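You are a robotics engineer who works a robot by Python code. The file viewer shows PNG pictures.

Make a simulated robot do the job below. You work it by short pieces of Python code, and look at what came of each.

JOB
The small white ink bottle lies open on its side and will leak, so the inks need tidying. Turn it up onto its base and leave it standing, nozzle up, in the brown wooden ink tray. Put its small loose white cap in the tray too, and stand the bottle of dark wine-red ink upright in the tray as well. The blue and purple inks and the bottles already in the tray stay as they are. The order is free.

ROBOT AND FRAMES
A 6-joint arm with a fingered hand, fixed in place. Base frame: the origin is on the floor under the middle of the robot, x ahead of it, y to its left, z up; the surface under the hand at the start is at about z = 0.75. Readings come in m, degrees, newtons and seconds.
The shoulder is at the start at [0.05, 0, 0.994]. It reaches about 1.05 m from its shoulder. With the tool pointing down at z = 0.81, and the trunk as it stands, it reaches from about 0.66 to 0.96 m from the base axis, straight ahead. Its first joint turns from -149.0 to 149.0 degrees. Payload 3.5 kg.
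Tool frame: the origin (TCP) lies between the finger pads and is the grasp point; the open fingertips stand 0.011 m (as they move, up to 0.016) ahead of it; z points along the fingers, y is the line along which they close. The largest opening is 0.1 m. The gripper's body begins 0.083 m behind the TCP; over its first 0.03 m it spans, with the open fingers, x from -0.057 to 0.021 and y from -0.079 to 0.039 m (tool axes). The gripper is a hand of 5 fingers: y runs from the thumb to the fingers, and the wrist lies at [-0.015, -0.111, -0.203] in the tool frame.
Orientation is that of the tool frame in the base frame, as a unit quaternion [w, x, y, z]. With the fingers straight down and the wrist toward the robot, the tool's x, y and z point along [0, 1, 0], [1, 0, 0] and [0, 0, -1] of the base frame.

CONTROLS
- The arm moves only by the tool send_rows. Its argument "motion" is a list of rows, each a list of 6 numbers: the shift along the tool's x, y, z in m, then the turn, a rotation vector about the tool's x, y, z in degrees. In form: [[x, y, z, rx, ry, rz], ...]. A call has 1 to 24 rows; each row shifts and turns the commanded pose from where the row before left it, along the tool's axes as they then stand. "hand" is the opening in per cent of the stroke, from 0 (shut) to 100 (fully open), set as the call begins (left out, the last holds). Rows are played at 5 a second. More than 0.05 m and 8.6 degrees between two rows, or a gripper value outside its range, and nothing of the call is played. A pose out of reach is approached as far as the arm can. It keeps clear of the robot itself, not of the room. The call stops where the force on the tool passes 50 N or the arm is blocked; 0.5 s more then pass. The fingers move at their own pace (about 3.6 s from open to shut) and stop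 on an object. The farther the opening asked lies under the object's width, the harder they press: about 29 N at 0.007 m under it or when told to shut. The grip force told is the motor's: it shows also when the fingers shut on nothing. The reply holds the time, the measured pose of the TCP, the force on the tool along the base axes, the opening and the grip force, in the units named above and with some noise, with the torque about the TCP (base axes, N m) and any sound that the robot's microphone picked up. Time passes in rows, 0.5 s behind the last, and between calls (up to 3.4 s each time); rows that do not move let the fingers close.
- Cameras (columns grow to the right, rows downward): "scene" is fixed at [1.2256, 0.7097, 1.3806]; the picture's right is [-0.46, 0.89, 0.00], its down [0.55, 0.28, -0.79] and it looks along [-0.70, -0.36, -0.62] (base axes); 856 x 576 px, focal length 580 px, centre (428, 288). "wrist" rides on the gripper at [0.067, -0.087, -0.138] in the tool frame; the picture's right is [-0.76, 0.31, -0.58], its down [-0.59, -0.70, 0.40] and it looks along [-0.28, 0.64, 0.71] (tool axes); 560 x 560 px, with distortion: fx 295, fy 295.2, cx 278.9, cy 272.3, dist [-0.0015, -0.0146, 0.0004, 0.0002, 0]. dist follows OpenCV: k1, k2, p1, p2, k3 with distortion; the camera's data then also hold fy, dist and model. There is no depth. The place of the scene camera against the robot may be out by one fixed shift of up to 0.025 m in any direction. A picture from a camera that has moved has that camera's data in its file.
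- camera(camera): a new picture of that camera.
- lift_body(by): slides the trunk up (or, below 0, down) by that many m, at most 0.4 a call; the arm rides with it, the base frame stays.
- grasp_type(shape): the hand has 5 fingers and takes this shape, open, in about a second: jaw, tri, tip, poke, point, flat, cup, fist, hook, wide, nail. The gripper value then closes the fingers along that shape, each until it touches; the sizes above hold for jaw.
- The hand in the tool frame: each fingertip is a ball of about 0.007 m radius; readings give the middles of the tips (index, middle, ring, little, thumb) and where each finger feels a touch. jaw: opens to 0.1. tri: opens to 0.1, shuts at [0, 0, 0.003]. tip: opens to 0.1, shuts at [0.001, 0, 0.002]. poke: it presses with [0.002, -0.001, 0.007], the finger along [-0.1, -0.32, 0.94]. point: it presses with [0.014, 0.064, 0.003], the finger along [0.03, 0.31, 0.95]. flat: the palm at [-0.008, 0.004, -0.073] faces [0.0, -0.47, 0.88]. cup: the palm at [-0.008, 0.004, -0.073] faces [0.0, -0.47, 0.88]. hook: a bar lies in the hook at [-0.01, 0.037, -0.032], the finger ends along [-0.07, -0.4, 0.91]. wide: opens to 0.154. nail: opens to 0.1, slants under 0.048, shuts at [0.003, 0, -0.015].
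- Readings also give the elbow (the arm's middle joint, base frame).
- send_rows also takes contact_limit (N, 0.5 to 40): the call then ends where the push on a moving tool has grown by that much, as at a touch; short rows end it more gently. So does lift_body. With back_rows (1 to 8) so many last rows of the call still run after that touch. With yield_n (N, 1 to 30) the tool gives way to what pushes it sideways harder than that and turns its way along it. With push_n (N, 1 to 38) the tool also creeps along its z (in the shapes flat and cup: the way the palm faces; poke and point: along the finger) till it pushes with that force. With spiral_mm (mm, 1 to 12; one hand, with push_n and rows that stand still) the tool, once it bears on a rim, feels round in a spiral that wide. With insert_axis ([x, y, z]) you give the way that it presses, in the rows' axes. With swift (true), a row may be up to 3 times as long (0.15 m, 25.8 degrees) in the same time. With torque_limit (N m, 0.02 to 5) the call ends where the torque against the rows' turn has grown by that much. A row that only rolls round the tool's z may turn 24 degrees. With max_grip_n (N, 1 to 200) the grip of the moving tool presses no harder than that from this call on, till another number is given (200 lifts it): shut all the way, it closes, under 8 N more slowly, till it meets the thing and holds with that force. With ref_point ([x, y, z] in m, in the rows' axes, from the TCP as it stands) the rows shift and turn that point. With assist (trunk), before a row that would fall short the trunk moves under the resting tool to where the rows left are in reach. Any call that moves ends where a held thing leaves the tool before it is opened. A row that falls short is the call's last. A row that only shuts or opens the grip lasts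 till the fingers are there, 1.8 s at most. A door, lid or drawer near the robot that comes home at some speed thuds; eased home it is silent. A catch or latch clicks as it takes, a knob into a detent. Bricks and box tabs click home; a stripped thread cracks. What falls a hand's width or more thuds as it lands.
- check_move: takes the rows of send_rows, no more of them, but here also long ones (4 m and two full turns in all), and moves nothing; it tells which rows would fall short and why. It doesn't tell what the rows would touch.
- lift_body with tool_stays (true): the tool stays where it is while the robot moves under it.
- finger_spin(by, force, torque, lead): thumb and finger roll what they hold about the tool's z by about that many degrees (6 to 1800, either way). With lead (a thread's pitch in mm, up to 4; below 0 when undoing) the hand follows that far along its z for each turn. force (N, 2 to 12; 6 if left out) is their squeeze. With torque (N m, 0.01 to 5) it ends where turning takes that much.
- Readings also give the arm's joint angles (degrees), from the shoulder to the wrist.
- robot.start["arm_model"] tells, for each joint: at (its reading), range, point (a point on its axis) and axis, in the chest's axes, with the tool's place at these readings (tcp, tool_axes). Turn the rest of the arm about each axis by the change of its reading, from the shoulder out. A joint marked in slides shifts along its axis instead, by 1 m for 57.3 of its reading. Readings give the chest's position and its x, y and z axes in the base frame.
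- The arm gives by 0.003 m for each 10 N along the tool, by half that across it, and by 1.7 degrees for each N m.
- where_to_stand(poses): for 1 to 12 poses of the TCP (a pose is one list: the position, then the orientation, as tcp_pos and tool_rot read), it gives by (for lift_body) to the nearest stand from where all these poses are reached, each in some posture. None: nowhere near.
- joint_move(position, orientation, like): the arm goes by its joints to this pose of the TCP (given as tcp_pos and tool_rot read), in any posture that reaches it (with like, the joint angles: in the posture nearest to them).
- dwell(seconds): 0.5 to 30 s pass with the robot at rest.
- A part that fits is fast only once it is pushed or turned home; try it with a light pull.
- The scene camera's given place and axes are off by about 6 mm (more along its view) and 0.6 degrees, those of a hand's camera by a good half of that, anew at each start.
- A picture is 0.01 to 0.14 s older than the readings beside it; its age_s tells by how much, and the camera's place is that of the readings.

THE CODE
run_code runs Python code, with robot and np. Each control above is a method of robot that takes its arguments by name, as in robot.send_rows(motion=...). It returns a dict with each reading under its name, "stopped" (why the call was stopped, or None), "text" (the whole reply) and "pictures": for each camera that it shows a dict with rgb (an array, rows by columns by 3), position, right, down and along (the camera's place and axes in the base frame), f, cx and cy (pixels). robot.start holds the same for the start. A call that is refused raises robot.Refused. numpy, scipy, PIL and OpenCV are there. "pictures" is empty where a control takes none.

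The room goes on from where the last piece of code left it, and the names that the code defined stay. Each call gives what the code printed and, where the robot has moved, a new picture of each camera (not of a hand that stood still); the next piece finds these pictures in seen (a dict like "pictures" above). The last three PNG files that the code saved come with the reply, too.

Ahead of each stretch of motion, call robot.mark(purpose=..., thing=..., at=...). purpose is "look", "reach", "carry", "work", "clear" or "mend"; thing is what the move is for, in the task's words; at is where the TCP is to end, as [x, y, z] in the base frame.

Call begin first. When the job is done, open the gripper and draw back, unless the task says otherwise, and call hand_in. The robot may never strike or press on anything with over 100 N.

Request:
begin()

```text
The code runs in /workdir/runs/start0.
time_s: 0.0
tcp_pos: [0.7005, 0.2518, 1.0336]
tool_rot: [0.001, 0.706, 0.708, -0.001]
force: [-0.7, 0.4, 0.0]
ft_torque: [-0.02, 0.02, -0.01]
width: 0.0997
grasp_force: 0.1
shape: jaw
fingertips: [[0.0062, 0.0551, -0.0005], [-0.0107, 0.0568, 0.0043], [-0.0283, 0.0576, -0.0003], [-0.0425, 0.0521, -0.0212], [0.0003, -0.0579, 0.0031]]
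joint angles: [-23.4, 112.5, 0.0, 8.9, -14.1, -78.2, 22.0]
elbow: [0.5033, 0.1939, 1.2]
trunk travel left (down, up): [-0.489, 0.221]
chest position: [0.0003, 0.0005, 0.9943]
chest axes: [[1.0, 0.0002, 0.0006], [-0.0002, 1.0, -0.0012], [-0.0006, 0.0012, 1.0]]
at 0 s; pictures: scene, wrist
```

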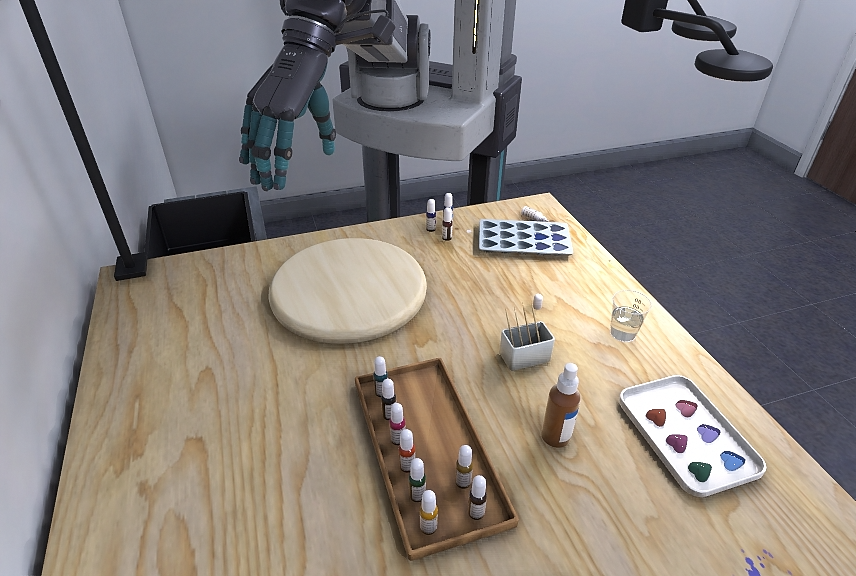

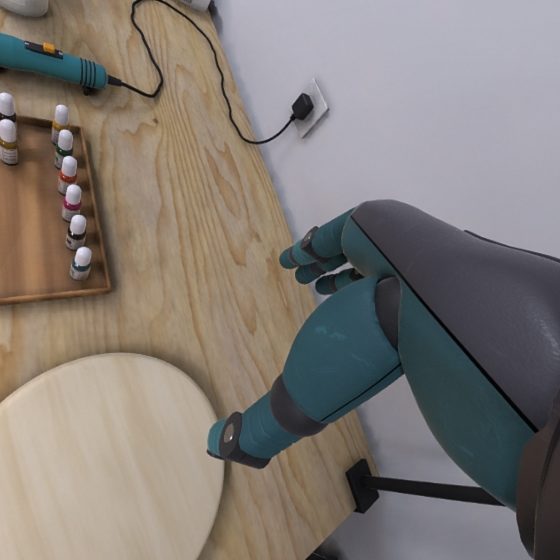

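```python
import numpy as np, cv2, json
from PIL import Image
s=robot.start
for k,v in s.items():
    if k not in('pictures','text'): print(k,v)
for n,p in s['pictures'].items():
    print(n,{k:v for k,v in p.items() if k!='rgb'})
def crop(img,x0,y0,x1,y1,z,name):
    c=img[y0:y1,x0:x1]
    c=cv2.resize(np.ascontiguousarray(c),None,fx=z,fy=z,interpolation=cv2.INTER_CUBIC)
    Image.fromarray(c).save(name)
sc=s['pictures']['scene']['rgb']
crop(sc,410,180,590,270,7,'a.png')
crop(sc,480,270,660,390,6,'b.png')
crop(sc,340,340,540,570,4,'c.png')
```

```text
stopped None
time_s 0.0
tcp_pos [0.7005, 0.2518, 1.0336]
tool_rot [0.001, 0.706, 0.708, -0.001]
force [-0.7, 0.4, 0.0]
ft_torque [-0.02, 0.02, -0.01]
width 0.0997
grasp_force 0.1
shape jaw
fingertips [[0.0062, 0.0551, -0.0005], [-0.0107, 0.0568, 0.0043], [-0.0283, 0.0576, -0.0003], [-0.0425, 0.0521, -0.0212], [0.0003, -0.0579, 0.0031]]
joint angles [-23.4, 112.5, 0.0, 8.9, -14.1, -78.2, 22.0]
elbow [0.5033, 0.1939, 1.2]
trunk travel left (down, up) [-0.489, 0.221]
chest position [0.0003, 0.0005, 0.9943]
chest axes [[1.0, 0.0002, 0.0006], [-0.0002, 1.0, -0.0012], [-0.0006, 0.0012, 1.0]]
arm_model {'at': [-23.42, 112.51, 0.0, 8.92, -14.14, -78.21, 22.02], 'range': [[-147.0, 147.0], [38.0, 138.0], [0.0, 0.0], [0.0, 19.0], [-164.0, 164.0], [-115.0, 115.0], [-172.0, 172.0]], 'point': [[0.0505, -0.001, -0.1297], [0.0506, -0.0012, 0.0003], [0.3559, 0.1309, 0.1381], [0.5048, 0.1953, 0.2053], [0.5048, 0.1953, 0.2053], [0.5896, 0.232, 0.2436], [0.6287, 0.232, 0.1917]], 'axis': [[-0.0006, 0.0012, -1.0], [0.3975, -0.9176, -0.0013], [0.0, 0.0, 0.0], [0.8479, 0.3668, 0.3828], [0.8479, 0.3668, 0.3828], [0.2998, -0.9273, 0.2243], [0.6013, 0.0011, -0.799]], 'slides': [False, False, False, True, False, False, False], 'tcp': [0.7007, 0.2472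, 0.0406], 'tool_axes': [[-0.0002, 1.0, 0.0012], [1.0, 0.0002, -0.0006], [-0.0006, 0.0012, -1.0]]}
scene {'position': array([1.2256, 0.7097, 1.3806]), 'right': array([-0.4582,  0.8889,  0.    ]), 'down': array([ 0.5503,  0.2837, -0.7853]), 'along': array([-0.698 , -0.3598, -0.6191]), 'f': 580.5, 'cx': 428.0, 'cy': 288.0, 'age_s': 0.088}
wrist {'position': array([0.6124, 0.3178, 1.1711]), 'right': array([ 0.3071, -0.7559,  0.5782]), 'down': array([-0.7025, -0.59  , -0.3981]), 'along': array([ 0.6421, -0.2839, -0.7121]), 'f': 295.0, 'cx': 278.9, 'cy': 272.3, 'fy': 295.2, 'dist': array([-0.0015, -0.0146,  0.0004,  0.0002,  0.    ]), 'model': 'radial', 'age_s': 0.094}
at 0 s; pictures: a.png, b.png, c.png
```

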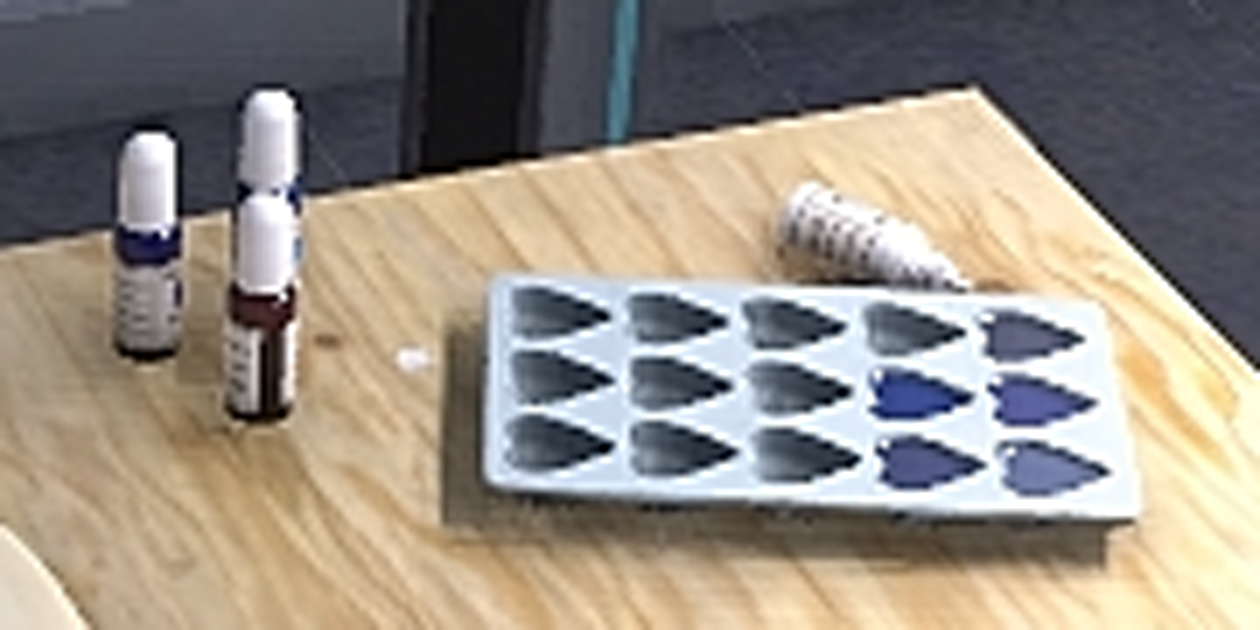

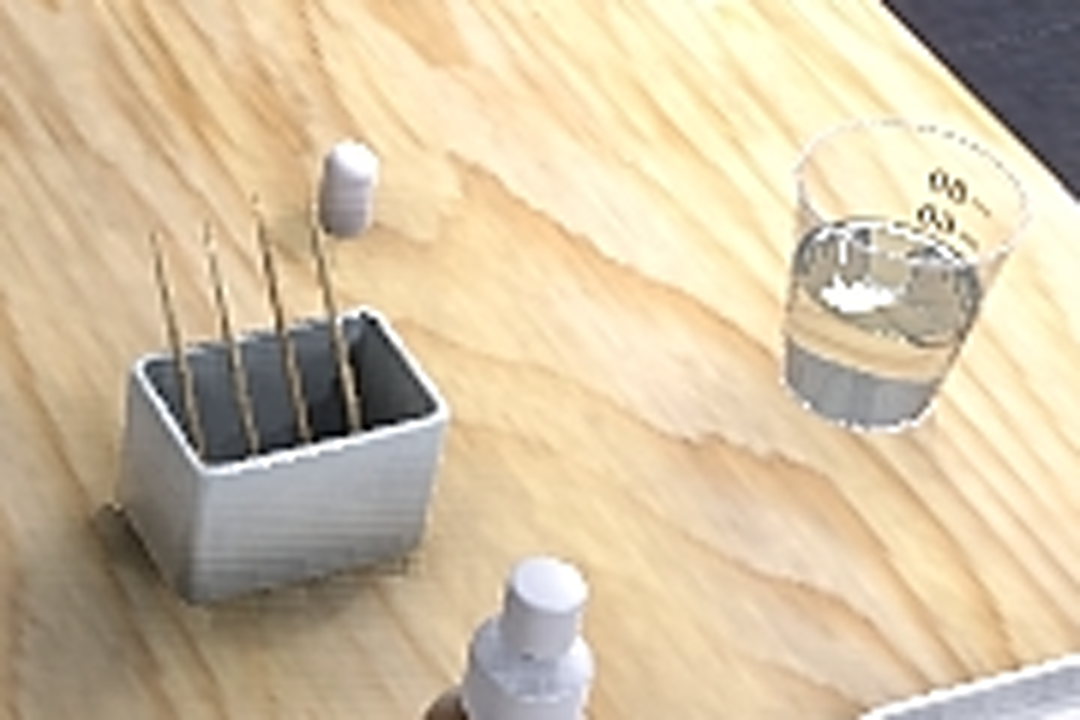

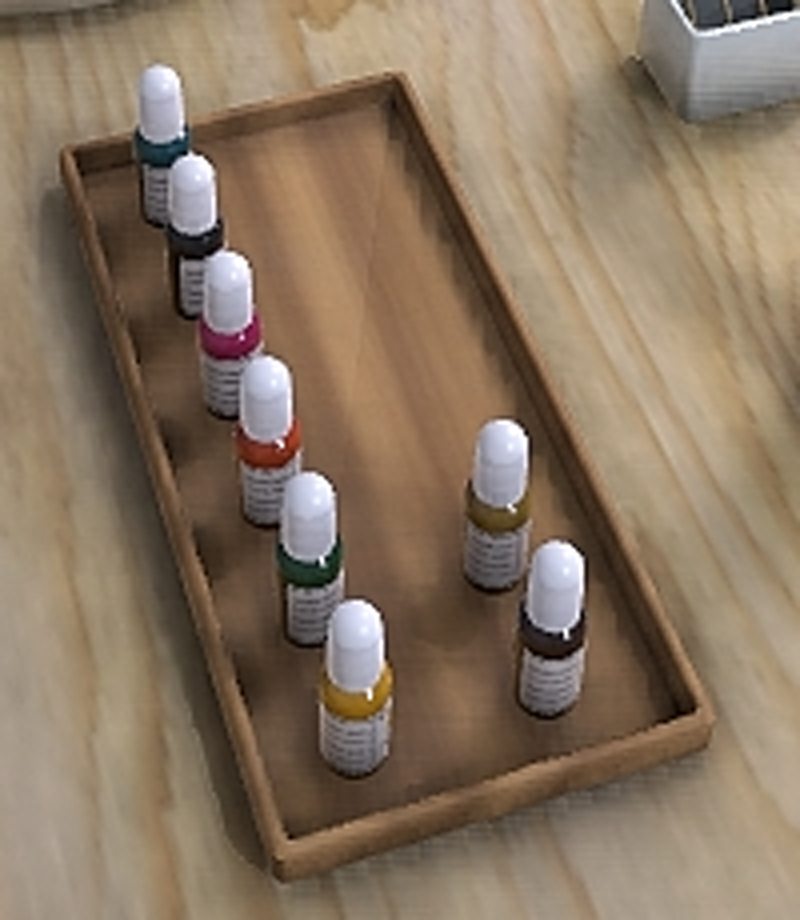

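```python
from scipy.spatial.transform import Rotation as Rot, Slerp
np.set_printoptions(precision=4,suppress=True,linewidth=160)
def ray(p,u,v):
    if 'dist' in p:
        K=np.array([[p['f'],0,p['cx']],[0,p['fy'],p['cy']],[0,0,1]])
        x,y=cv2.undistortPoints(np.array([[[u,v]]],float),K,np.array(p['dist'],float))[0,0]
    else:
        x=(u-p['cx'])/p['f'];y=(v-p['cy'])/p['f']
    d=np.array(p['along'])+x*np.array(p['right'])+y*np.array(p['down'])
    return np.array(p['position']),d/np.linalg.norm(d)
def onz(p,u,v,z):
    o,d=ray(p,u,v);return o+d*(z-o[2])/d[2]
def proj(p,X):
    X=np.array(X,float)-p['position']
    x=X@p['right']/(X@p['along']);y=X@p['down']/(X@p['along'])
    if 'dist' in p:
        k1,k2,p1,p2,k3=p['dist'];r2=x*x+y*y;g=1+k1*r2+k2*r2*r2
        x,y=x*g+2*p1*x*y+p2*(r2+2*x*x),y*g+p1*(r2+2*y*y)+2*p2*x*y
        return np.array([p['cx']+p['f']*x,p['cy']+p['fy']*y]).T
    return np.array([p['cx']+p['f']*x,p['cy']+p['f']*y]).T
def tri(obs):
    A=np.zeros((3,3));b=np.zeros(3)
    rs=[ray(*o) for o in obs]
    for o,d in rs:
        M=np.eye(3)-np.outer(d,d);A+=M;b+=M@o
    X=np.linalg.solve(A,b)
    return X,[round(float(np.linalg.norm(np.cross(X-o,d))),4) for o,d in rs]
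S0=s['pictures']['scene'];W0=s['pictures']['wrist']
for n,(u,v) in dict(wine=(447,238),purple=(431,229.5),cap=(537.5,306.5),wb_base=(524,211),wb_tip=(549,221),tabcorner=(549.5,192.5),tabcorner2=(100,266),tr1=(356,378),tr2=(440,358),tr3=(517,520),tr4=(410,555),cup=(623,334),spray=(556,437),hold1=(512,370),hold2=(550,361),hold3=(499,354),m1=(480,219),m2=(568,223),m3=(573,254),m4=(479,249)).items():
    print(n,onz(S0,u,v,0.75),onz(S0,u,v,0.77))
print(tri([(S0,356.5,378),(W0,110,290)]))
print(tri([(S0,380,358),(W0,84,250)]))
print(tri([(S0,429,492),(W0,62,107)]))
imgs=[robot.camera(camera='scene')['pictures']['scene']['rgb'].astype(float) for i in range(8)]
avg=np.mean(imgs,0).astype(np.uint8)
crop(avg,505,190,575,235,16,'a.png')
crop(avg,415,185,475,250,14,'b.png')
crop(W0['rgb'],0,80,140,320,4,'c.png')
```

```text
wine [0.3561 0.3036 0.75  ] [0.3837 0.3165 0.77  ]
purple [0.3429 0.2615 0.75  ] [0.3709 0.2757 0.77  ]
cap [0.4748 0.5305 0.75  ] [0.4986 0.5361 0.77  ]
wb_base [0.1886 0.403  0.75  ] [0.2215 0.4127 0.77  ]
wb_tip [0.2029 0.4624 0.75  ] [0.2354 0.4702 0.77  ]
tabcorner [0.0872 0.426  0.75  ] [0.1233 0.435  0.77  ]
tabcorner2 [ 0.7334 -0.2242  0.75  ] [ 0.749  -0.1946  0.77  ]
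tr1 [0.7525 0.347  0.75  ] [0.7675 0.3585 0.77  ]
tr2 [0.6592 0.4383 0.75  ] [0.6772 0.4469 0.77  ]
tr3 [0.855  0.6353 0.75  ] [0.8667 0.6376 0.77  ]
tr4 [0.9486 0.5445 0.75  ] [0.9573 0.5497 0.77  ]
cup [0.4775 0.6739 0.75  ] [0.5012 0.675  0.77  ]
spray [0.7202 0.6398 0.75  ] [0.7362 0.642  0.77  ]
hold1 [0.6325 0.5446 0.75  ] [0.6514 0.5499 0.77  ]
hold2 [0.5886 0.5891 0.75  ] [0.6088 0.5929 0.77  ]
hold3 [0.6101 0.5149 0.75  ] [0.6296 0.5211 0.77  ]
m1 [0.2607 0.3332 0.75  ] [0.2913 0.3452 0.77  ]
m2 [0.1926 0.4993 0.75  ] [0.2254 0.506  0.77  ]
m3 [0.2962 0.5398 0.75  ] [0.3257 0.5452 0.77  ]
m4 [0.3624 0.3748 0.75  ] [0.3898 0.3854 0.77  ]
(array([0.7699, 0.3608, 0.7735]), [0.0004, 0.0004])
(array([0.7689, 0.402 , 0.8312]), [0.0006, 0.0006])
(array([0.9149, 0.5488, 0.8286]), [0.0017, 0.0017])
at 0 s; pictures: a.png, b.png, c.png
```

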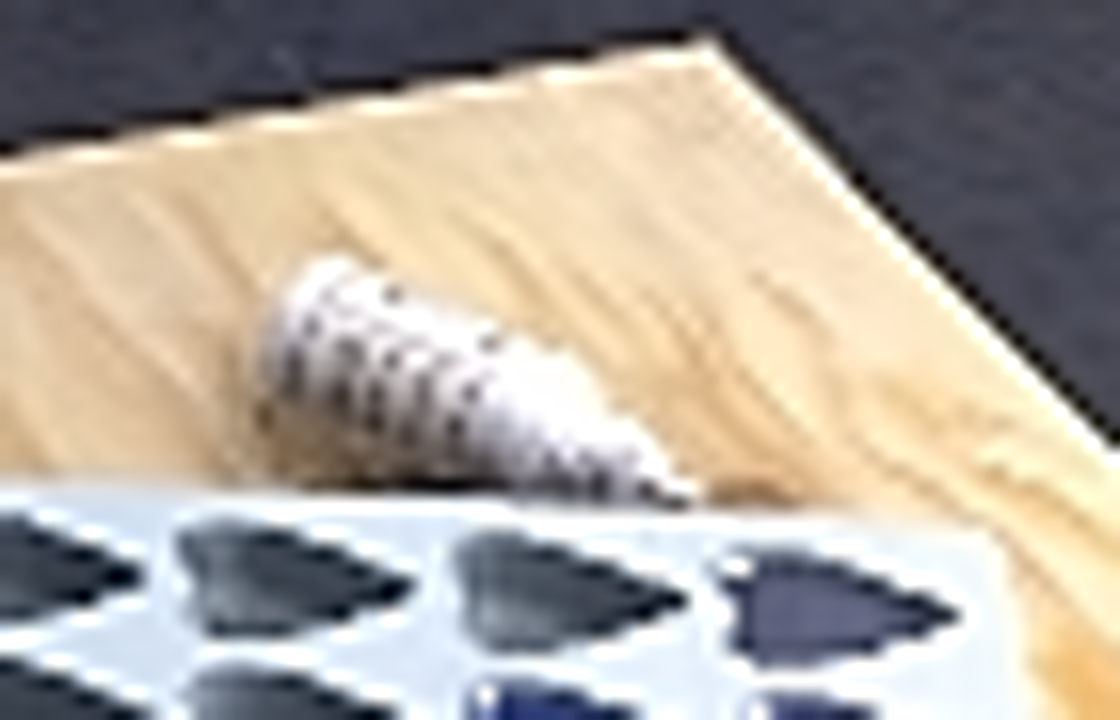

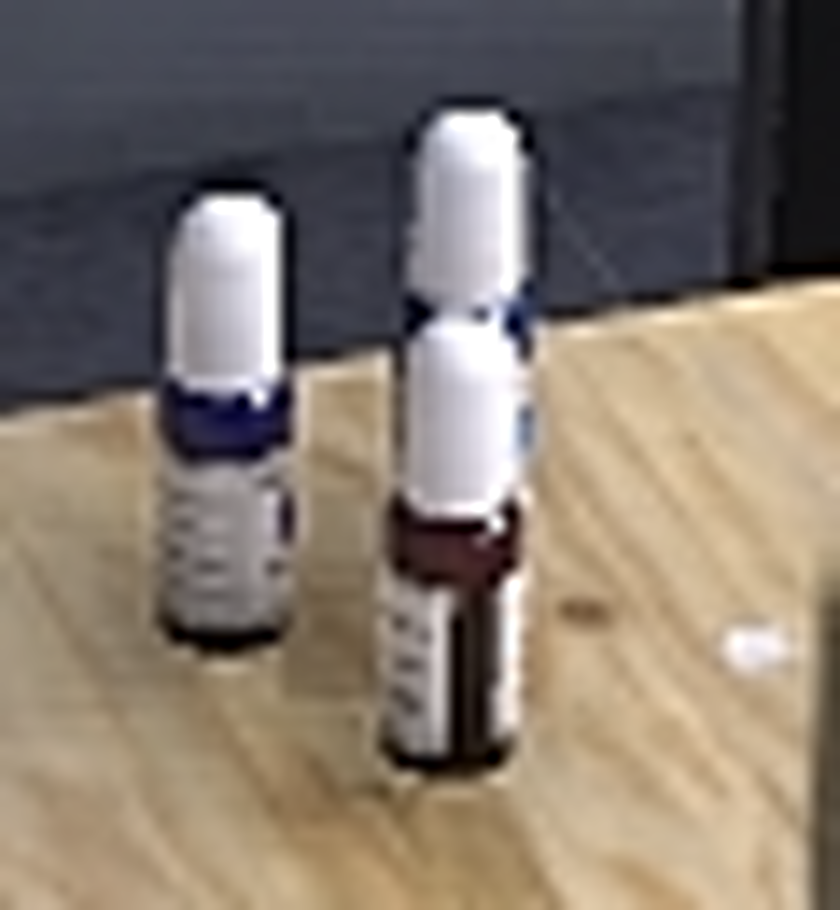

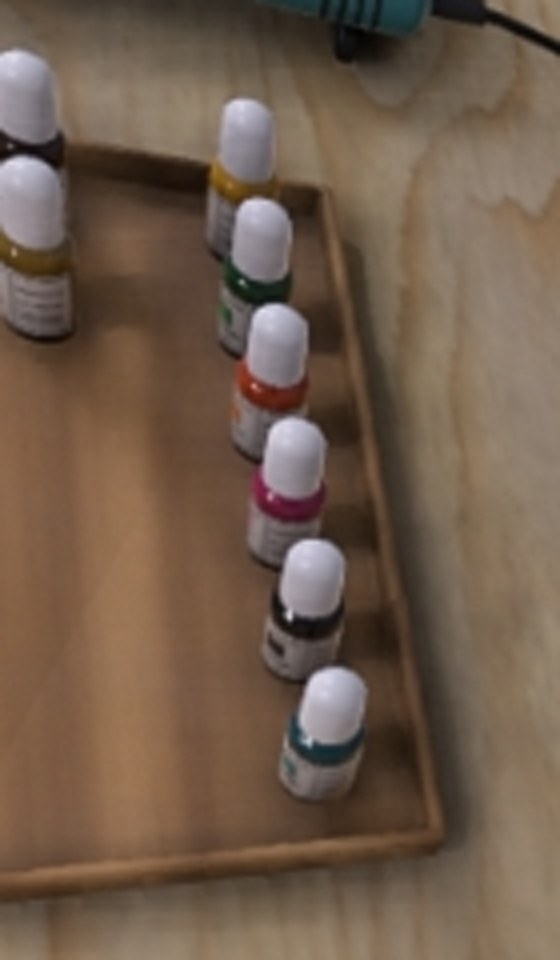

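```python
g=(255*(avg/255.)**0.6).astype(np.uint8)
crop(g,600,0,800,110,6,'a.png')
crop(g,220,0,540,230,4,'b.png')
def topdown(p,img,z,x0,x1,y0,y1,res,name,grid=0.1):
    xs=np.arange(x0,x1,res);ys=np.arange(y1,y0,-res)
    X,Y=np.meshgrid(xs,ys);P=np.stack([X.ravel(),Y.ravel(),np.full(X.size,z)],1)
    uv=proj(p,P).reshape(*X.shape,2).astype(np.float32)
    d=(P-p['position']);bad=((d@p['along'])/np.linalg.norm(d,axis=1)<0.5).reshape(X.shape);uv[bad]=-10
    o=cv2.remap(np.ascontiguousarray(img),uv[...,0],uv[...,1],cv2.INTER_CUBIC)
    o2=o.copy()
    for x in np.arange(np.ceil(x0/grid)*grid,x1,grid):
        c=int(round((x-x0)/res));cv2.line(o2,(c,0),(c,o.shape[0]),(0,255,0),1);cv2.putText(o,'%.2f'%x,(c+2,12),0,0.4,(255,0,0),1);cv2.putText(o2,'%.2f'%x,(c+2,12),0,0.4,(255,0,0),1)
    for y in np.arange(np.ceil(y0/grid)*grid,y1,grid):
        r=int(round((y1-y)/res));cv2.line(o2,(0,r),(o.shape[1],r),(0,255,0),1);cv2.putText(o,'%.2f'%y,(2,r-2),0,0.4,(255,0,0),1);cv2.putText(o2,'%.2f'%y,(2,r-2),0,0.4,(255,0,0),1)
    Image.fromarray(cv2.addWeighted(o,0.7,o2,0.3,0)).save(name)
topdown(S0,avg,0.75,0.0,1.1,-0.25,0.95,0.001,'c.png')
```

```text
at 0 s; pictures: a.png, b.png, c.png
```

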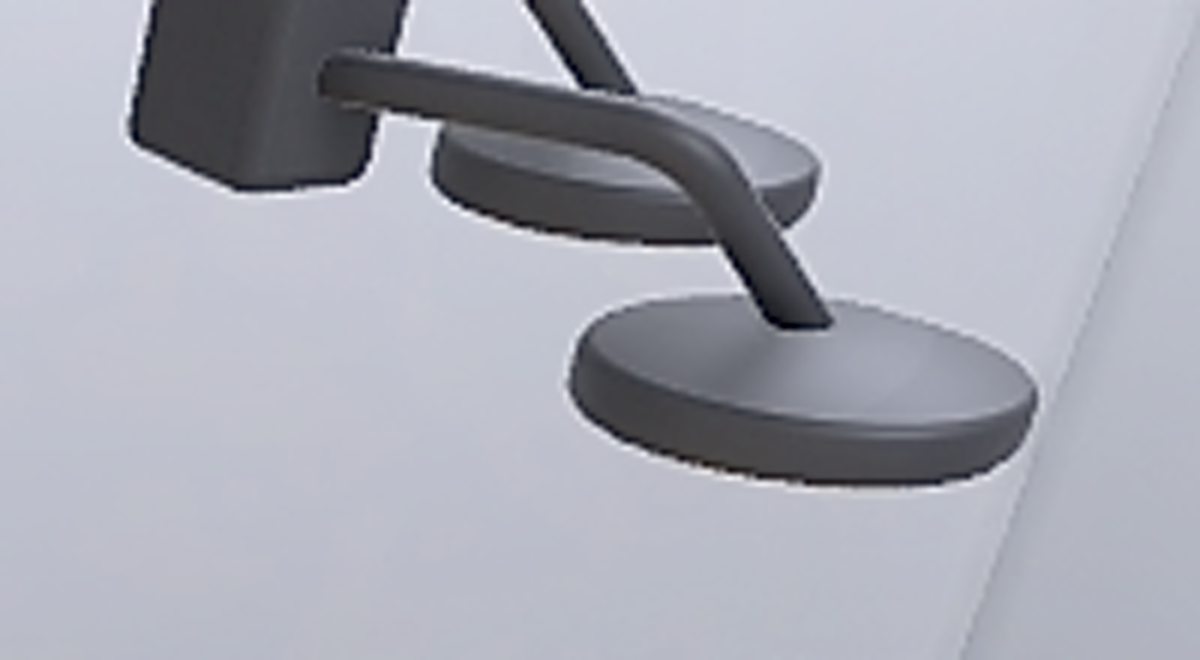

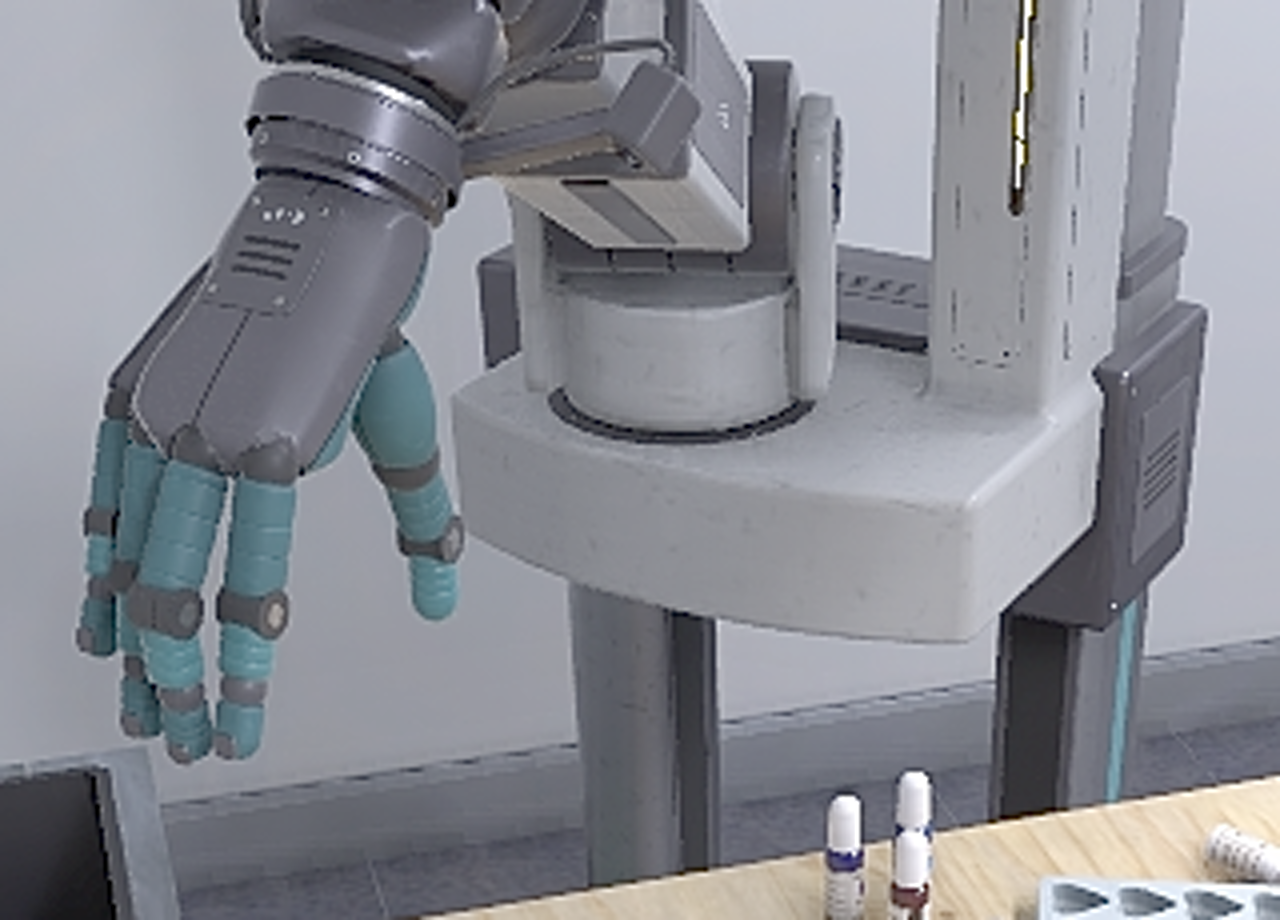

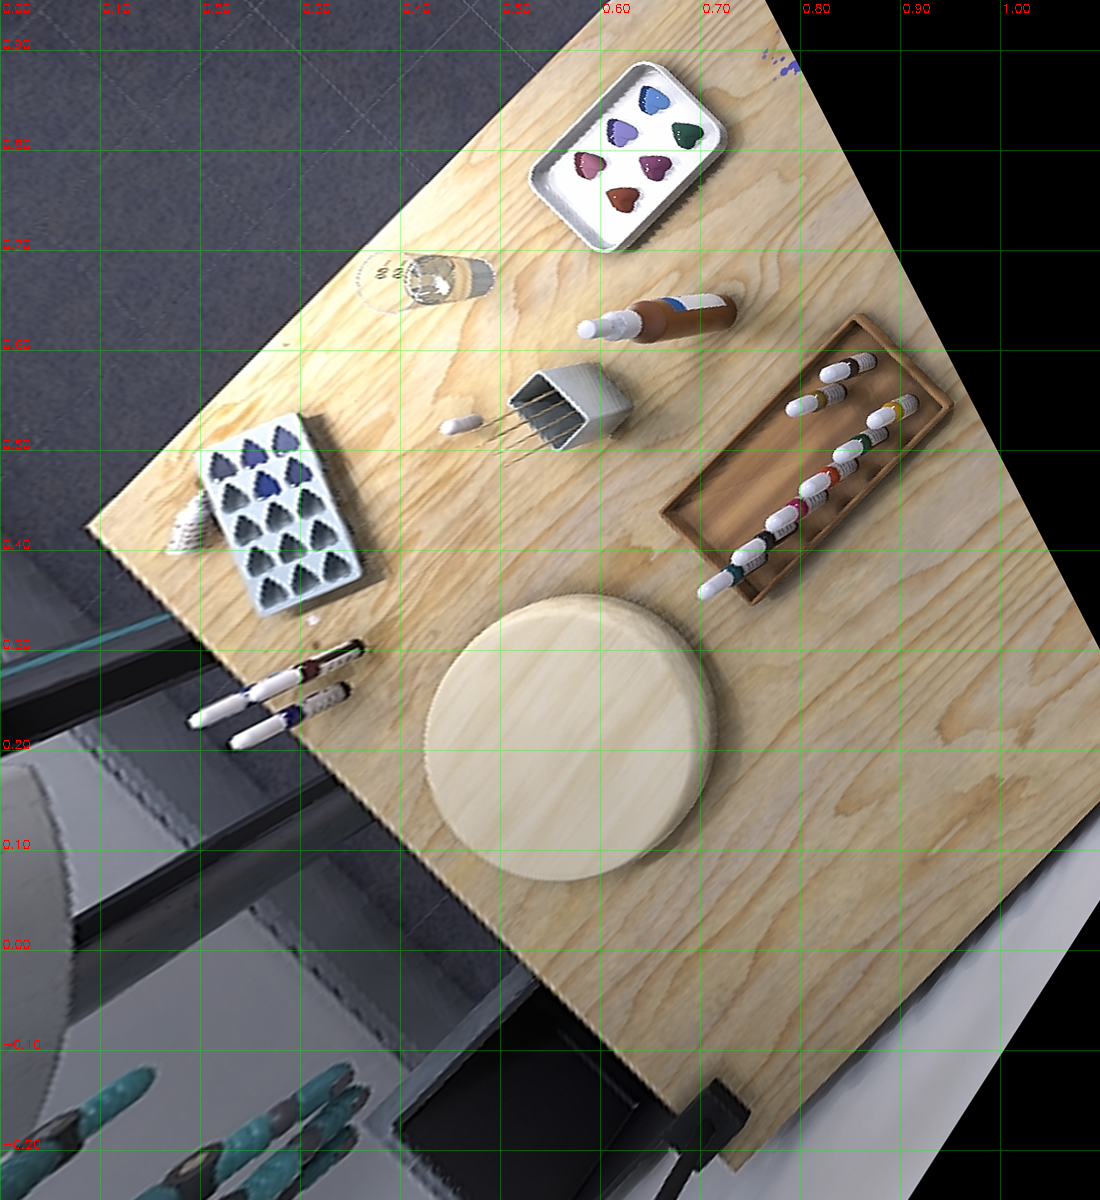

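```python
AM=s['arm_model'];AT=np.array(AM['at']);PT=np.array(AM['point']);AX=np.array(AM['axis']);RNG=np.array(AM['range'])
def fk(q,cz=0.9943,pts=False):
    T=np.eye(4);out=[]
    for i in range(7):
        d=q[i]-AT[i];M=np.eye(4)
        out.append(T[:3,:3]@PT[i]+T[:3,3]+[0,0,cz])
        if AM['slides'][i]: M[:3,3]=AX[i]*d/57.3
        elif np.linalg.norm(AX[i])>0:
            R=Rot.from_rotvec(AX[i]/np.linalg.norm(AX[i])*np.radians(d)).as_matrix();M[:3,:3]=R;M[:3,3]=PT[i]-R@PT[i]
        T=T@M
    p=T[:3,:3]@np.array(AM['tcp'])+T[:3,3]+[0,0,cz];R=T[:3,:3]@np.array(AM['tool_axes']).T
    return (p,R,out) if pts else (p,R)
R0=np.array(AM['tool_axes']).T
WC=R0.T@(PT[5]-np.array(AM['tcp']));HA=R0.T@AX[6];print(WC,HA,np.linalg.norm(PT[5]-PT[1]))
from scipy.optimize import least_squares
IDX=[0,1,3,4,5,6]
def ik(p,R,cz,q0):
    def f(x):
        q=np.zeros(7);q[IDX]=x;pp,RR=fk(q,cz)
        return np.r_[(pp-p)*5,Rot.from_matrix(RR@R.T).as_rotvec()]
    r=least_squares(f,np.array(q0)[IDX],method='lm');q=np.zeros(7);q[IDX]=r.x
    return q
def margin(q):
    m=np.minimum(q-RNG[:,0],RNG[:,1]-q);return m[IDX]
def q2R(q): return Rot.from_quat([q[1],q[2],q[3],q[0]]).as_matrix()
def R2q(R):
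    q=Rot.from_matrix(R).as_quat();return [float(q[3]),float(q[0]),float(q[1]),float(q[2])]
def ori(az,pitch=0,roll=0):
    # az: heading of tool x with z down. pitch>0: x dips (body leans to +x). roll>0: body leans to +y (about tool x)
    a=np.radians(az);x=np.array([np.cos(a),np.sin(a),0]);z=np.array([0,0,-1.]);y=np.cross(z,x)
    R=np.c_[x,y,z]
    return R@Rot.from_euler('y',-pitch,degrees=True).as_matrix()@Rot.from_euler('x',roll,degrees=True).as_matrix()
print(ori(90,45),ori(90,0,20))
for cz in (0.9943,1.1,1.2):
  print('cz',cz)
  for th in (35,45,55):
    R=ori(72,th);p=np.array([0.21,0.43,0.762]);q=ik(p,R,cz,[-85,80,0,4,-40,-100,22]);print('white',th,q.round(1),p+R@WC)
  for az in (-90,-45,0,45):
    R=ori(az);p=np.array([0.356,0.304,0.81]);q=ik(p,R,cz,[-45,80,0,4,0,-80,22+(90-az)]);print('wine',az,q.round(1),p+R@WC)
  for az in (0,45,90,135):
    R=ori(az);p=np.array([0.475,0.53,0.765]);q=ik(p,R,cz,[-45,80,0,4,0,-80,22+(90-az)]);print('cap',az,q.round(1),p+R@WC)
  for az in (-45,0,45,90,135):
    R=ori(az);p=np.array([0.73,0.46,0.80]);q=ik(p,R,cz,[-45,80,0,4,0,-80,22+(90-az)]);print('tray',az,q.round(1),p+R@WC)
  for az in (0,45,90,135):
    R=ori(az,-45);p=np.array([0.77,0.50,0.785]);q=ik(p,R,cz,[-45,80,0,4,-30,-60,22+(90-az)]);print('tray tilt',az,q.round(1),p+R@WC)
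topdown(W0,W0['rgb'],0.75,0.4,1.2,0.0,0.8,0.001,'c.png')
```

```text
[-0.0149 -0.1112 -0.203 ] [0.     0.6018 0.7986] 0.6356871321648725
[[ 0.      1.     -0.    ]
 [ 0.7071 -0.     -0.7071]
 [-0.7071  0.     -0.7071]] [[ 0.      0.9397 -0.342 ]
 [ 1.     -0.      0.    ]
 [ 0.     -0.342  -0.9397]]
cz 0.9943
white 35 [ -81.4   84.2    0.     5.4  -36.4 -118.8   79.5] [0.1364 0.5634 0.9368]
white 45 [ -80.9   82.5    0.     7.1  -38.2 -124.9   73.1] [0.1453 0.5908 0.9161]
white 55 [ -80.6   80.5    0.     8.7  -41.  -130.6   66.1] [0.1529 0.6143 0.8906]
wine -90 [ -37.6   92.     0.     2.6   25.1 -120.3  224.9] [0.4672 0.3189 1.013 ]
wine -45 [ -46.6   91.9    0.     3.6    1.1 -128.9  182. ] [0.4241 0.3932 1.013 ]
wine 0 [ -55.1   92.     0.     1.6  -23.9 -121.5  137.9] [0.3411 0.4152 1.013 ]
wine 45 [ -59.9   92.4    0.    -2.8  -36.4 -100.9  100.6] [0.2668 0.3721 1.013 ]
cap 0 [ -57.5   88.     0.    16.2  -21.7 -118.6  142.3] [0.4601 0.6412 0.968 ]
cap 45 [-60.8  87.7   0.   11.9 -35.8 -97.6 104. ] [0.3858 0.5981 0.968 ]
cap 90 [-58.7  87.4   0.    7.1 -33.3 -69.7  65.6] [0.3638 0.5151 0.968 ]
cap 135 [-51.1  87.3   0.    5.1  -4.8 -50.6   7.9] [0.4069 0.4408 0.968 ]
tray -45 [ -36.4   90.5    0.    25.7   -6.6 -127.   169.2] [0.7981 0.5492 1.003 ]
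tray 0 [ -40.7   90.5    0.    22.7  -29.9 -113.6  124.2] [0.7151 0.5712 1.003 ]
tray 45 [-41.9  90.6   0.   17.9 -37.  -88.6  87.1] [0.6408 0.5281 1.003 ]
tray 90 [-38.1  90.6   0.   13.9 -24.9 -62.4  44.2] [0.6188 0.4451 1.003 ]
tray 135 [-31.3  90.7   0.   13.5   9.9 -54.9 -16.8] [0.6619 0.3708 1.003 ]
tray tilt 0 [-47.3  84.7   0.   20.4 -55.5 -90.4 155.6] [0.6159 0.6112 0.9179]
tray tilt 45 [-41.5  83.8   0.   13.4 -48.8 -48.9 123.8] [0.5824 0.4697 0.9179]
tray tilt 90 [-29.7  83.7   0.   12.9  22.  -30.8  32. ] [0.6588 0.3459 0.9179]
tray tilt 135 [-22.7  84.6   0.   19.3  54.7 -66.8 -21.3] [0.8003 0.3124 0.9179]
cz 1.1
white 35 [ -81.3   74.     0.     6.5  -33.7 -110.4   85.9] [0.1364 0.5634 0.9368]
white 45 [ -80.9   72.9    0.     8.4  -34.8 -117.2   79.7] [0.1453 0.5908 0.9161]
white 55 [ -80.5   71.4    0.    10.2  -36.7 -123.5   73.3] [0.1529 0.6143 0.8906]
wine -90 [ -37.5   80.6    0.     3.    22.9 -109.9  219.7] [0.4672 0.3189 1.013 ]
wine -45 [ -46.6   80.8    0.     4.     1.  -117.9  181.8] [0.4241 0.3932 1.013 ]
wine 0 [ -55.1   80.2    0.     2.   -21.6 -110.6  143. ] [0.3411 0.4152 1.013 ]
wine 45 [-59.9  78.5   0.   -2.3 -35.6 -89.6 108.7] [0.2668 0.3721 1.013 ]
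cap 0 [ -57.5   80.1    0.    16.8  -20.4 -111.3  145.4] [0.4601 0.6412 0.968 ]
cap 45 [-60.8  79.    0.   12.6 -35.5 -90.6 109.1] [0.3858 0.5981 0.968 ]
cap 90 [-58.7  77.6   0.    7.9 -35.9 -61.6  71.7] [0.3638 0.5151 0.968 ]
cap 135 [-51.1  76.8   0.    5.9  -5.8 -40.2   9.3] [0.4069 0.4408 0.968 ]
tray -45 [ -36.4   84.     0.    26.    -6.1 -120.6  170. ] [0.7981 0.5492 1.003 ]
tray 0 [ -40.7   83.6    0.    23.1  -28.7 -107.6  127.8] [0.7151 0.5712 1.003 ]
tray 45 [-41.9  83.    0.   18.3 -37.4 -82.5  91.7] [0.6408 0.5281 1.003 ]
tray 90 [-38.1  82.3   0.   14.3 -27.1 -54.9  48.5] [0.6188 0.4451 1.003 ]
tray 135 [-31.3  82.3   0.   13.9  11.2 -46.6 -18.8] [0.6619 0.3708 1.003 ]
tray tilt 0 [-47.3  77.6   0.   21.4 -55.6 -86.4 161.5] [0.6159 0.6112 0.9179]
tray tilt 45 [-41.5  75.6   0.   14.5 -55.  -43.8 132.8] [0.5824 0.4697 0.9179]
tray tilt 90 [-29.7  75.4   0.   14.   29.1 -23.2  24.1] [0.6588 0.3459 0.9179]
tray tilt 135 [-22.7  77.4   0.   20.2  57.5 -62.8 -27.9] [0.8003 0.3124 0.9179]
cz 1.2
white 35 [ -81.3   65.2    0.     8.5  -32.3 -103.    90.9] [0.1364 0.5634 0.9368]
white 45 [ -80.9   64.6    0.    10.5  -32.8 -110.3   84.8] [0.1453 0.5908 0.9161]
white 55 [ -80.5   63.5    0.    12.4  -34.1 -117.1   78.5] [0.1529 0.6143 0.8906]
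wine -90 [ -37.5   70.4    0.     4.5   21.8 -100.4  215.7] [0.4672 0.3189 1.013 ]
wine -45 [ -46.5   70.9    0.     5.4    0.9 -108.   181.6] [0.4241 0.3932 1.013 ]
wine 0 [ -55.1   69.7    0.     3.5  -20.6 -100.8  146.9] [0.3411 0.4152 1.013 ]
wine 45 [-59.9  66.5   0.   -0.6 -36.3 -79.9 115.8] [0.2668 0.3721 1.013 ]
cap 0 [ -57.5   73.     0.    18.1  -19.6 -104.6  147.9] [0.4601 0.6412 0.968 ]
cap 45 [-60.8  71.3   0.   14.  -35.7 -84.2 113.6] [0.3858 0.5981 0.968 ]
cap 90 [-58.7  68.9   0.    9.6 -39.2 -54.7  77.9] [0.3638 0.5151 0.968 ]
cap 135 [-51.1  67.7   0.    7.6  -7.2 -31.1  11. ] [0.4069 0.4408 0.968 ]
tray -45 [ -36.4   78.     0.    26.9   -5.8 -114.6  170.7] [0.7981 0.5492 1.003 ]
tray 0 [ -40.7   77.3    0.    24.   -27.9 -102.   130.9] [0.7151 0.5712 1.003 ]
tray 45 [-41.9  76.    0.   19.3 -38.2 -77.   96.1] [0.6408 0.5281 1.003 ]
tray 90 [-38.1  74.7   0.   15.4 -30.  -48.2  53.1] [0.6188 0.4451 1.003 ]
tray 135 [-31.3  74.6   0.   15.   13.  -39.1 -21.2] [0.6619 0.3708 1.003 ]
tray tilt 0 [-47.3  71.3   0.   22.9 -56.1 -82.8 166.8] [0.6159 0.6112 0.9179]
tray tilt 45 [-41.5  68.3   0.   16.3 -61.9 -40.  142.1] [0.5824 0.4697 0.9179]
tray tilt 90 [-29.7  68.    0.   15.8  40.6 -17.2  11.9] [0.6588 0.3459 0.9179]
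tray tilt 135 [-22.7  70.9   0.   21.8  60.6 -59.4 -34.3] [0.8003 0.3124 0.9179]
at 0 s; pictures: c.png
```

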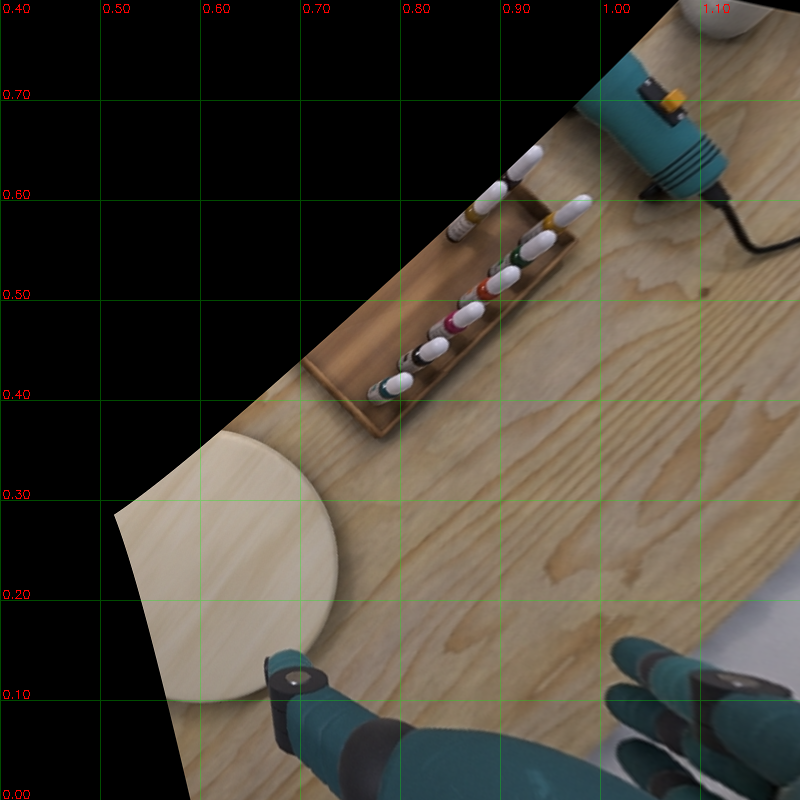

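```python
robot.mark(purpose='reach',thing='small white ink bottle',at=[0.21,0.43,0.765])
r=robot.grasp_type(shape='tip');print(r['text'])
r=robot.lift_body(by=0.21,tool_stays=True);print(r['text'])
last=r
```

```text
time_s: 0.9
tcp_pos: [0.7005, 0.2517, 1.0334]
tool_rot: [0.002, 0.706, 0.708, 0.0]
force: [-0.6, 0.8, -0.3]
ft_torque: [0.0, 0.0, -0.01]
width: 0.0996
grasp_force: 0.0
shape: tip
fingertips: [[0.0009, 0.055, 0.0], [-0.0085, -0.0103, -0.0295], [-0.0249, -0.014, -0.035], [-0.0354, -0.0141, -0.0408], [0.0003, -0.0579, 0.0031]]
joint angles: [-23.5, 112.5, 0.0, 8.9, -14.2, -78.2, 22.0]
elbow: [0.5033, 0.1939, 1.2]
trunk travel left (down, up): [-0.489, 0.221]
chest position: [0.0003, 0.0005, 0.9943]
chest axes: [[1.0, 0.0, 0.0007], [0.0, 1.0, -0.0012], [-0.0007, 0.0012, 1.0]]
time_s: 4.5
tcp_pos: [0.6994, 0.2505, 1.0319]
tool_rot: [0.002, 0.706, 0.708, 0.0]
force: [0.7, -0.6, -0.3]
ft_torque: [-0.02, -0.02, -0.02]
width: 0.0996
grasp_force: 0.0
shape: tip
fingertips: [[0.0009, 0.055, 0.0], [-0.0082, -0.0123, -0.0333], [-0.024, -0.0178, -0.0408], [-0.0331, -0.0161, -0.0477], [0.0003, -0.0579, 0.0031]]
joint angles: [-23.5, 93.4, 0.0, 6.2, -16.2, -59.7, 27.4]
elbow: [0.4969, 0.1929, 1.2295]
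trunk travel left (down, up): [-0.699, 0.011]
chest position: [-0.0005, 0.0012, 1.2016]
chest axes: [[1.0, 0.0, 0.0006], [0.0, 1.0, -0.0012], [-0.0006, 0.0012, 1.0]]
at 5 s; pictures: scene, wrist
```

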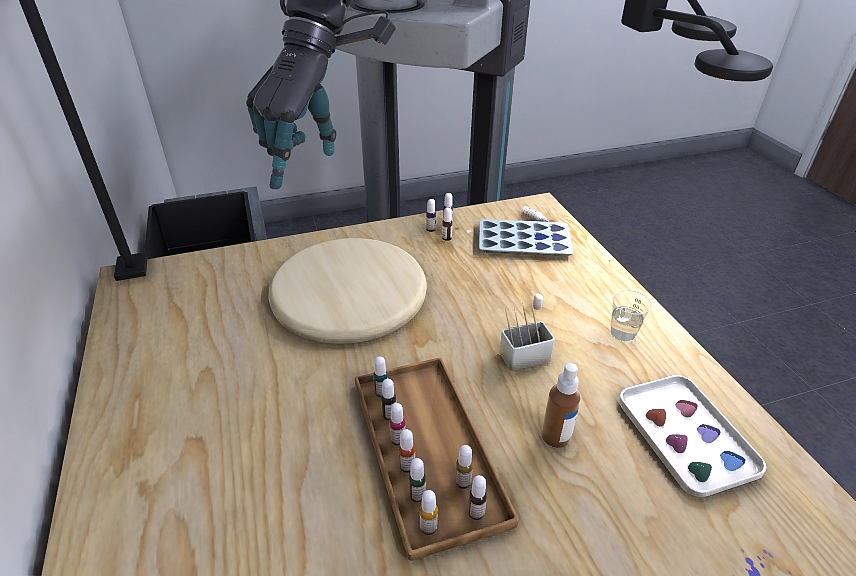

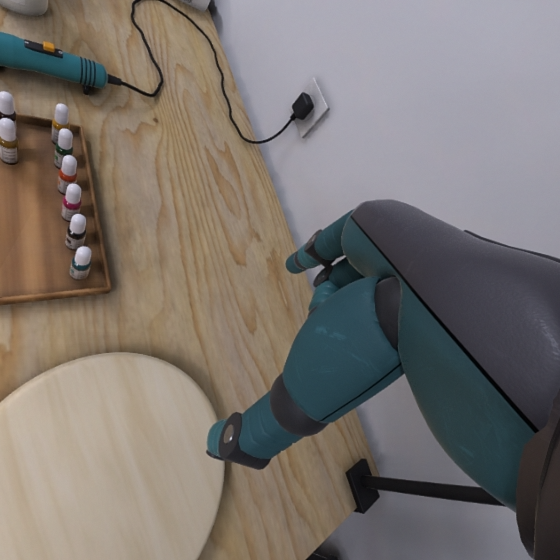

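```python
from scipy.interpolate import CubicSpline, PchipInterpolator
Rs=q2R(s['tool_rot']);ps=np.array(s['tcp_pos'])
CAMP=Rs.T@(W0['position']-ps);CAMR=Rs.T@np.c_[W0['right'],W0['down'],W0['along']]
def wcam(p,R):
    c=dict(W0);A=R@CAMR;c.update(position=np.array(p)+R@CAMP,right=A[:,0],down=A[:,1],along=A[:,2]);return c
def pose(r=None):
    r=r or last;return np.array(r['tcp_pos']),q2R(r['tool_rot'])
def angles(R):
    x=R[:,0];az=np.degrees(np.arctan2(x[1],x[0]));pt=np.degrees(np.arcsin(-x[2]))
    M=ori(az,pt).T@R;return np.array([az,pt,np.degrees(np.arctan2(M[2,1],M[1,1]))])
def state(r=None):
    p,R=pose(r);return np.r_[p,angles(R)]
def plan(wps,start=None,step=0.04,ang=7,n=None,ease=True):
    W=np.array([state() if start is None else start]+[list(w)+[0]*(6-len(w)) for w in wps],float)
    def cost(a,b): return max(np.linalg.norm(a[:3]-b[:3])/step,np.degrees(Rot.from_matrix(ori(*a[3:]).T@ori(*b[3:])).magnitude())/ang,1e-9)
    t=np.r_[0,np.cumsum([cost(W[i],W[i+1]) for i in range(len(W)-1)])]
    f=PchipInterpolator(t,W);tt=np.linspace(0,t[-1],300);D=f(tt)
    L=np.r_[0,np.cumsum([cost(D[i],D[i+1]) for i in range(len(D)-1)])]
    if n is None: n=max(1,int(np.ceil(L[-1]+(1 if ease else 0))))
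    w=np.ones(n)
    if ease and n>2: w[0]=w[-1]=0.5
    u=np.r_[0,np.cumsum(w)]/w.sum()*L[-1]
    return f(np.interp(u,L,tt))
def torows(P):
    rows=[]
    for a,b in zip(P[:-1],P[1:]):
        Ra,Rb=ori(*a[3:]),ori(*b[3:])
        rows.append([float(v) for v in np.r_[Ra.T@(b[:3]-a[:3]),np.degrees(Rot.from_matrix(Ra.T@Rb).as_rotvec())]])
    return rows
def show(P,cz=None,q=None):
    cz=cz or last['chest position'][2];q=last['joint angles'] if q is None else q
    for a in P:
        R=ori(*a[3:]);q=ik(a[:3],R,cz,q);w=a[:3]+R@WC
        print(a.round(3),q[IDX].round(0),'wrist',w.round(3),proj(S0,w+[0,0,0.07]).round(0),'LIM' if margin(q).min()<0 else '')
LOG=[]
def go(P,**k):
    global last
    rows=torows(P)
    for i in range(0,len(rows),24):
        last=robot.send_rows(motion=rows[i:i+24],**k);LOG.append(last)
        if last['stopped']: break
    print('t',last['time_s'],'stop',last['stopped'],'state',state(),'F',last['force'],'w',last['width'],'g',last['grasp_force'])
    return last
A=[0.40,0.37,0.94,82,16];B=[0.215,0.455,0.85,74,36]
P=plan([A,B]);show(P)
print(robot.check_move(motion=torows(P))['text'])
for a in (A,[0.33,0.40,0.92,80,22],B):
    c=wcam(a[:3],ori(*a[3:]))
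    print([ (n,proj(c,X).round(0)) for n,X in dict(wine=[0.37,0.31,0.8],cap=[0.49,0.535,0.76],white=[0.21,0.43,0.76],hold=[0.6,0.55,0.8],tray=[0.7,0.45,0.76]).items()])
crop((255*(seen['scene']['rgb']/255.)**0.6).astype(np.uint8),220,0,420,210,5,'b.png')
```

```text
[ 0.699  0.25   1.032 90.162  0.162 -0.162] [-24.  93.   6. -17. -60.  28.] wrist [0.588 0.236 1.235] [315. -85.] 
[ 0.681  0.257  1.028 89.808  0.63  -0.147] [-25.  93.   5. -18. -60.  30.] wrist [0.569 0.245 1.231] [331. -82.] 
[ 0.645  0.271  1.019 89.041  1.798 -0.117] [-29.  92.   4. -22. -61.  34.] wrist [0.533 0.264 1.222] [363. -76.] 
[ 0.608  0.285  1.01  88.198  3.251 -0.09 ] [-33.  91.   3. -25. -63.  39.] wrist [0.497 0.285 1.213] [393. -70.] 
[ 0.573  0.299  1.    87.286  4.959 -0.065] [-37.  90.   2. -29. -65.  44.] wrist [0.461 0.307 1.203] [422. -63.] 
[ 0.537  0.313  0.989 86.311  6.889 -0.043] [-41.  89.   1. -32. -68.  49.] wrist [0.426 0.33  1.192] [449. -55.] 
[ 0.502  0.327  0.977 85.278  9.012 -0.025] [-46.  87.   1. -35. -71.  55.] wrist [0.392 0.353 1.18 ] [476. -47.] 
[ 0.466  0.342  0.965 84.194 11.296 -0.011] [-51.  86.   1. -38. -75.  59.] wrist [0.358 0.378 1.167] [501. -39.] 
[ 0.432  0.356  0.952 83.066 13.709 -0.003] [-56.  84.   1. -39. -79.  64.] wrist [0.325 0.403 1.153] [525. -30.] 
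[ 0.397  0.371  0.939 81.898 16.221  0.   ] [-61.  83.   1. -40. -84.  68.] wrist [0.293 0.429 1.138] [548. -21.] 
[ 0.363  0.386  0.925 80.65  19.049  0.   ] [-65.  81.   2. -41. -88.  72.] wrist [0.262 0.456 1.122] [570. -11.] 
[ 0.329  0.401  0.91  79.301 22.306  0.   ] [-70.  79.   3. -40. -93.  76.] wrist [0.232 0.484 1.103] [592.   0.] 
[ 0.296  0.417  0.893 77.867 25.915  0.   ] [-73.  77.   4. -39. -98.  78.] wrist [0.203 0.513 1.083] [612.  12.] 
[ 0.263  0.432  0.877 76.362 29.802  0.   ] [ -77.   76.    6.  -38. -103.   81.] wrist [0.176 0.543 1.06 ] [632.  26.] 
[ 0.231  0.447  0.859 74.799 33.897  0.   ] [ -80.   74.    7.  -36. -107.   83.] wrist [0.15  0.574 1.036] [651.  40.] 
[ 0.215  0.455  0.85  74.    36.     0.   ] [ -82.   73.    8.  -35. -110.   84.] wrist [0.138 0.589 1.023] [659.  47.] 
every row is in reach
fingertips at the last pose, as now bent (base frame): [[0.269, 0.44, 0.854], [0.207, 0.469, 0.886], [0.201, 0.464, 0.902], [0.201, 0.46, 0.913], [0.159, 0.469, 0.852]]
[('wine', array([193., 402.])), ('cap', array([ 15., 161.])), ('white', array([-59., 564.])), ('hold', array([93., 61.])), ('tray', array([191., 120.]))]
[('wine', array([238., 335.])), ('cap', array([ 89., 106.])), ('white', array([ -0., 491.])), ('hold', array([156.,  18.])), ('tray', array([224.,  85.]))]
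[('wine', array([307., 246.])), ('cap', array([221.,   0.])), ('white', array([179., 332.])), ('hold', array([281., -77.])), ('tray', array([294.,   5.]))]
at 5 s; pictures: scene, wrist, b.png
```

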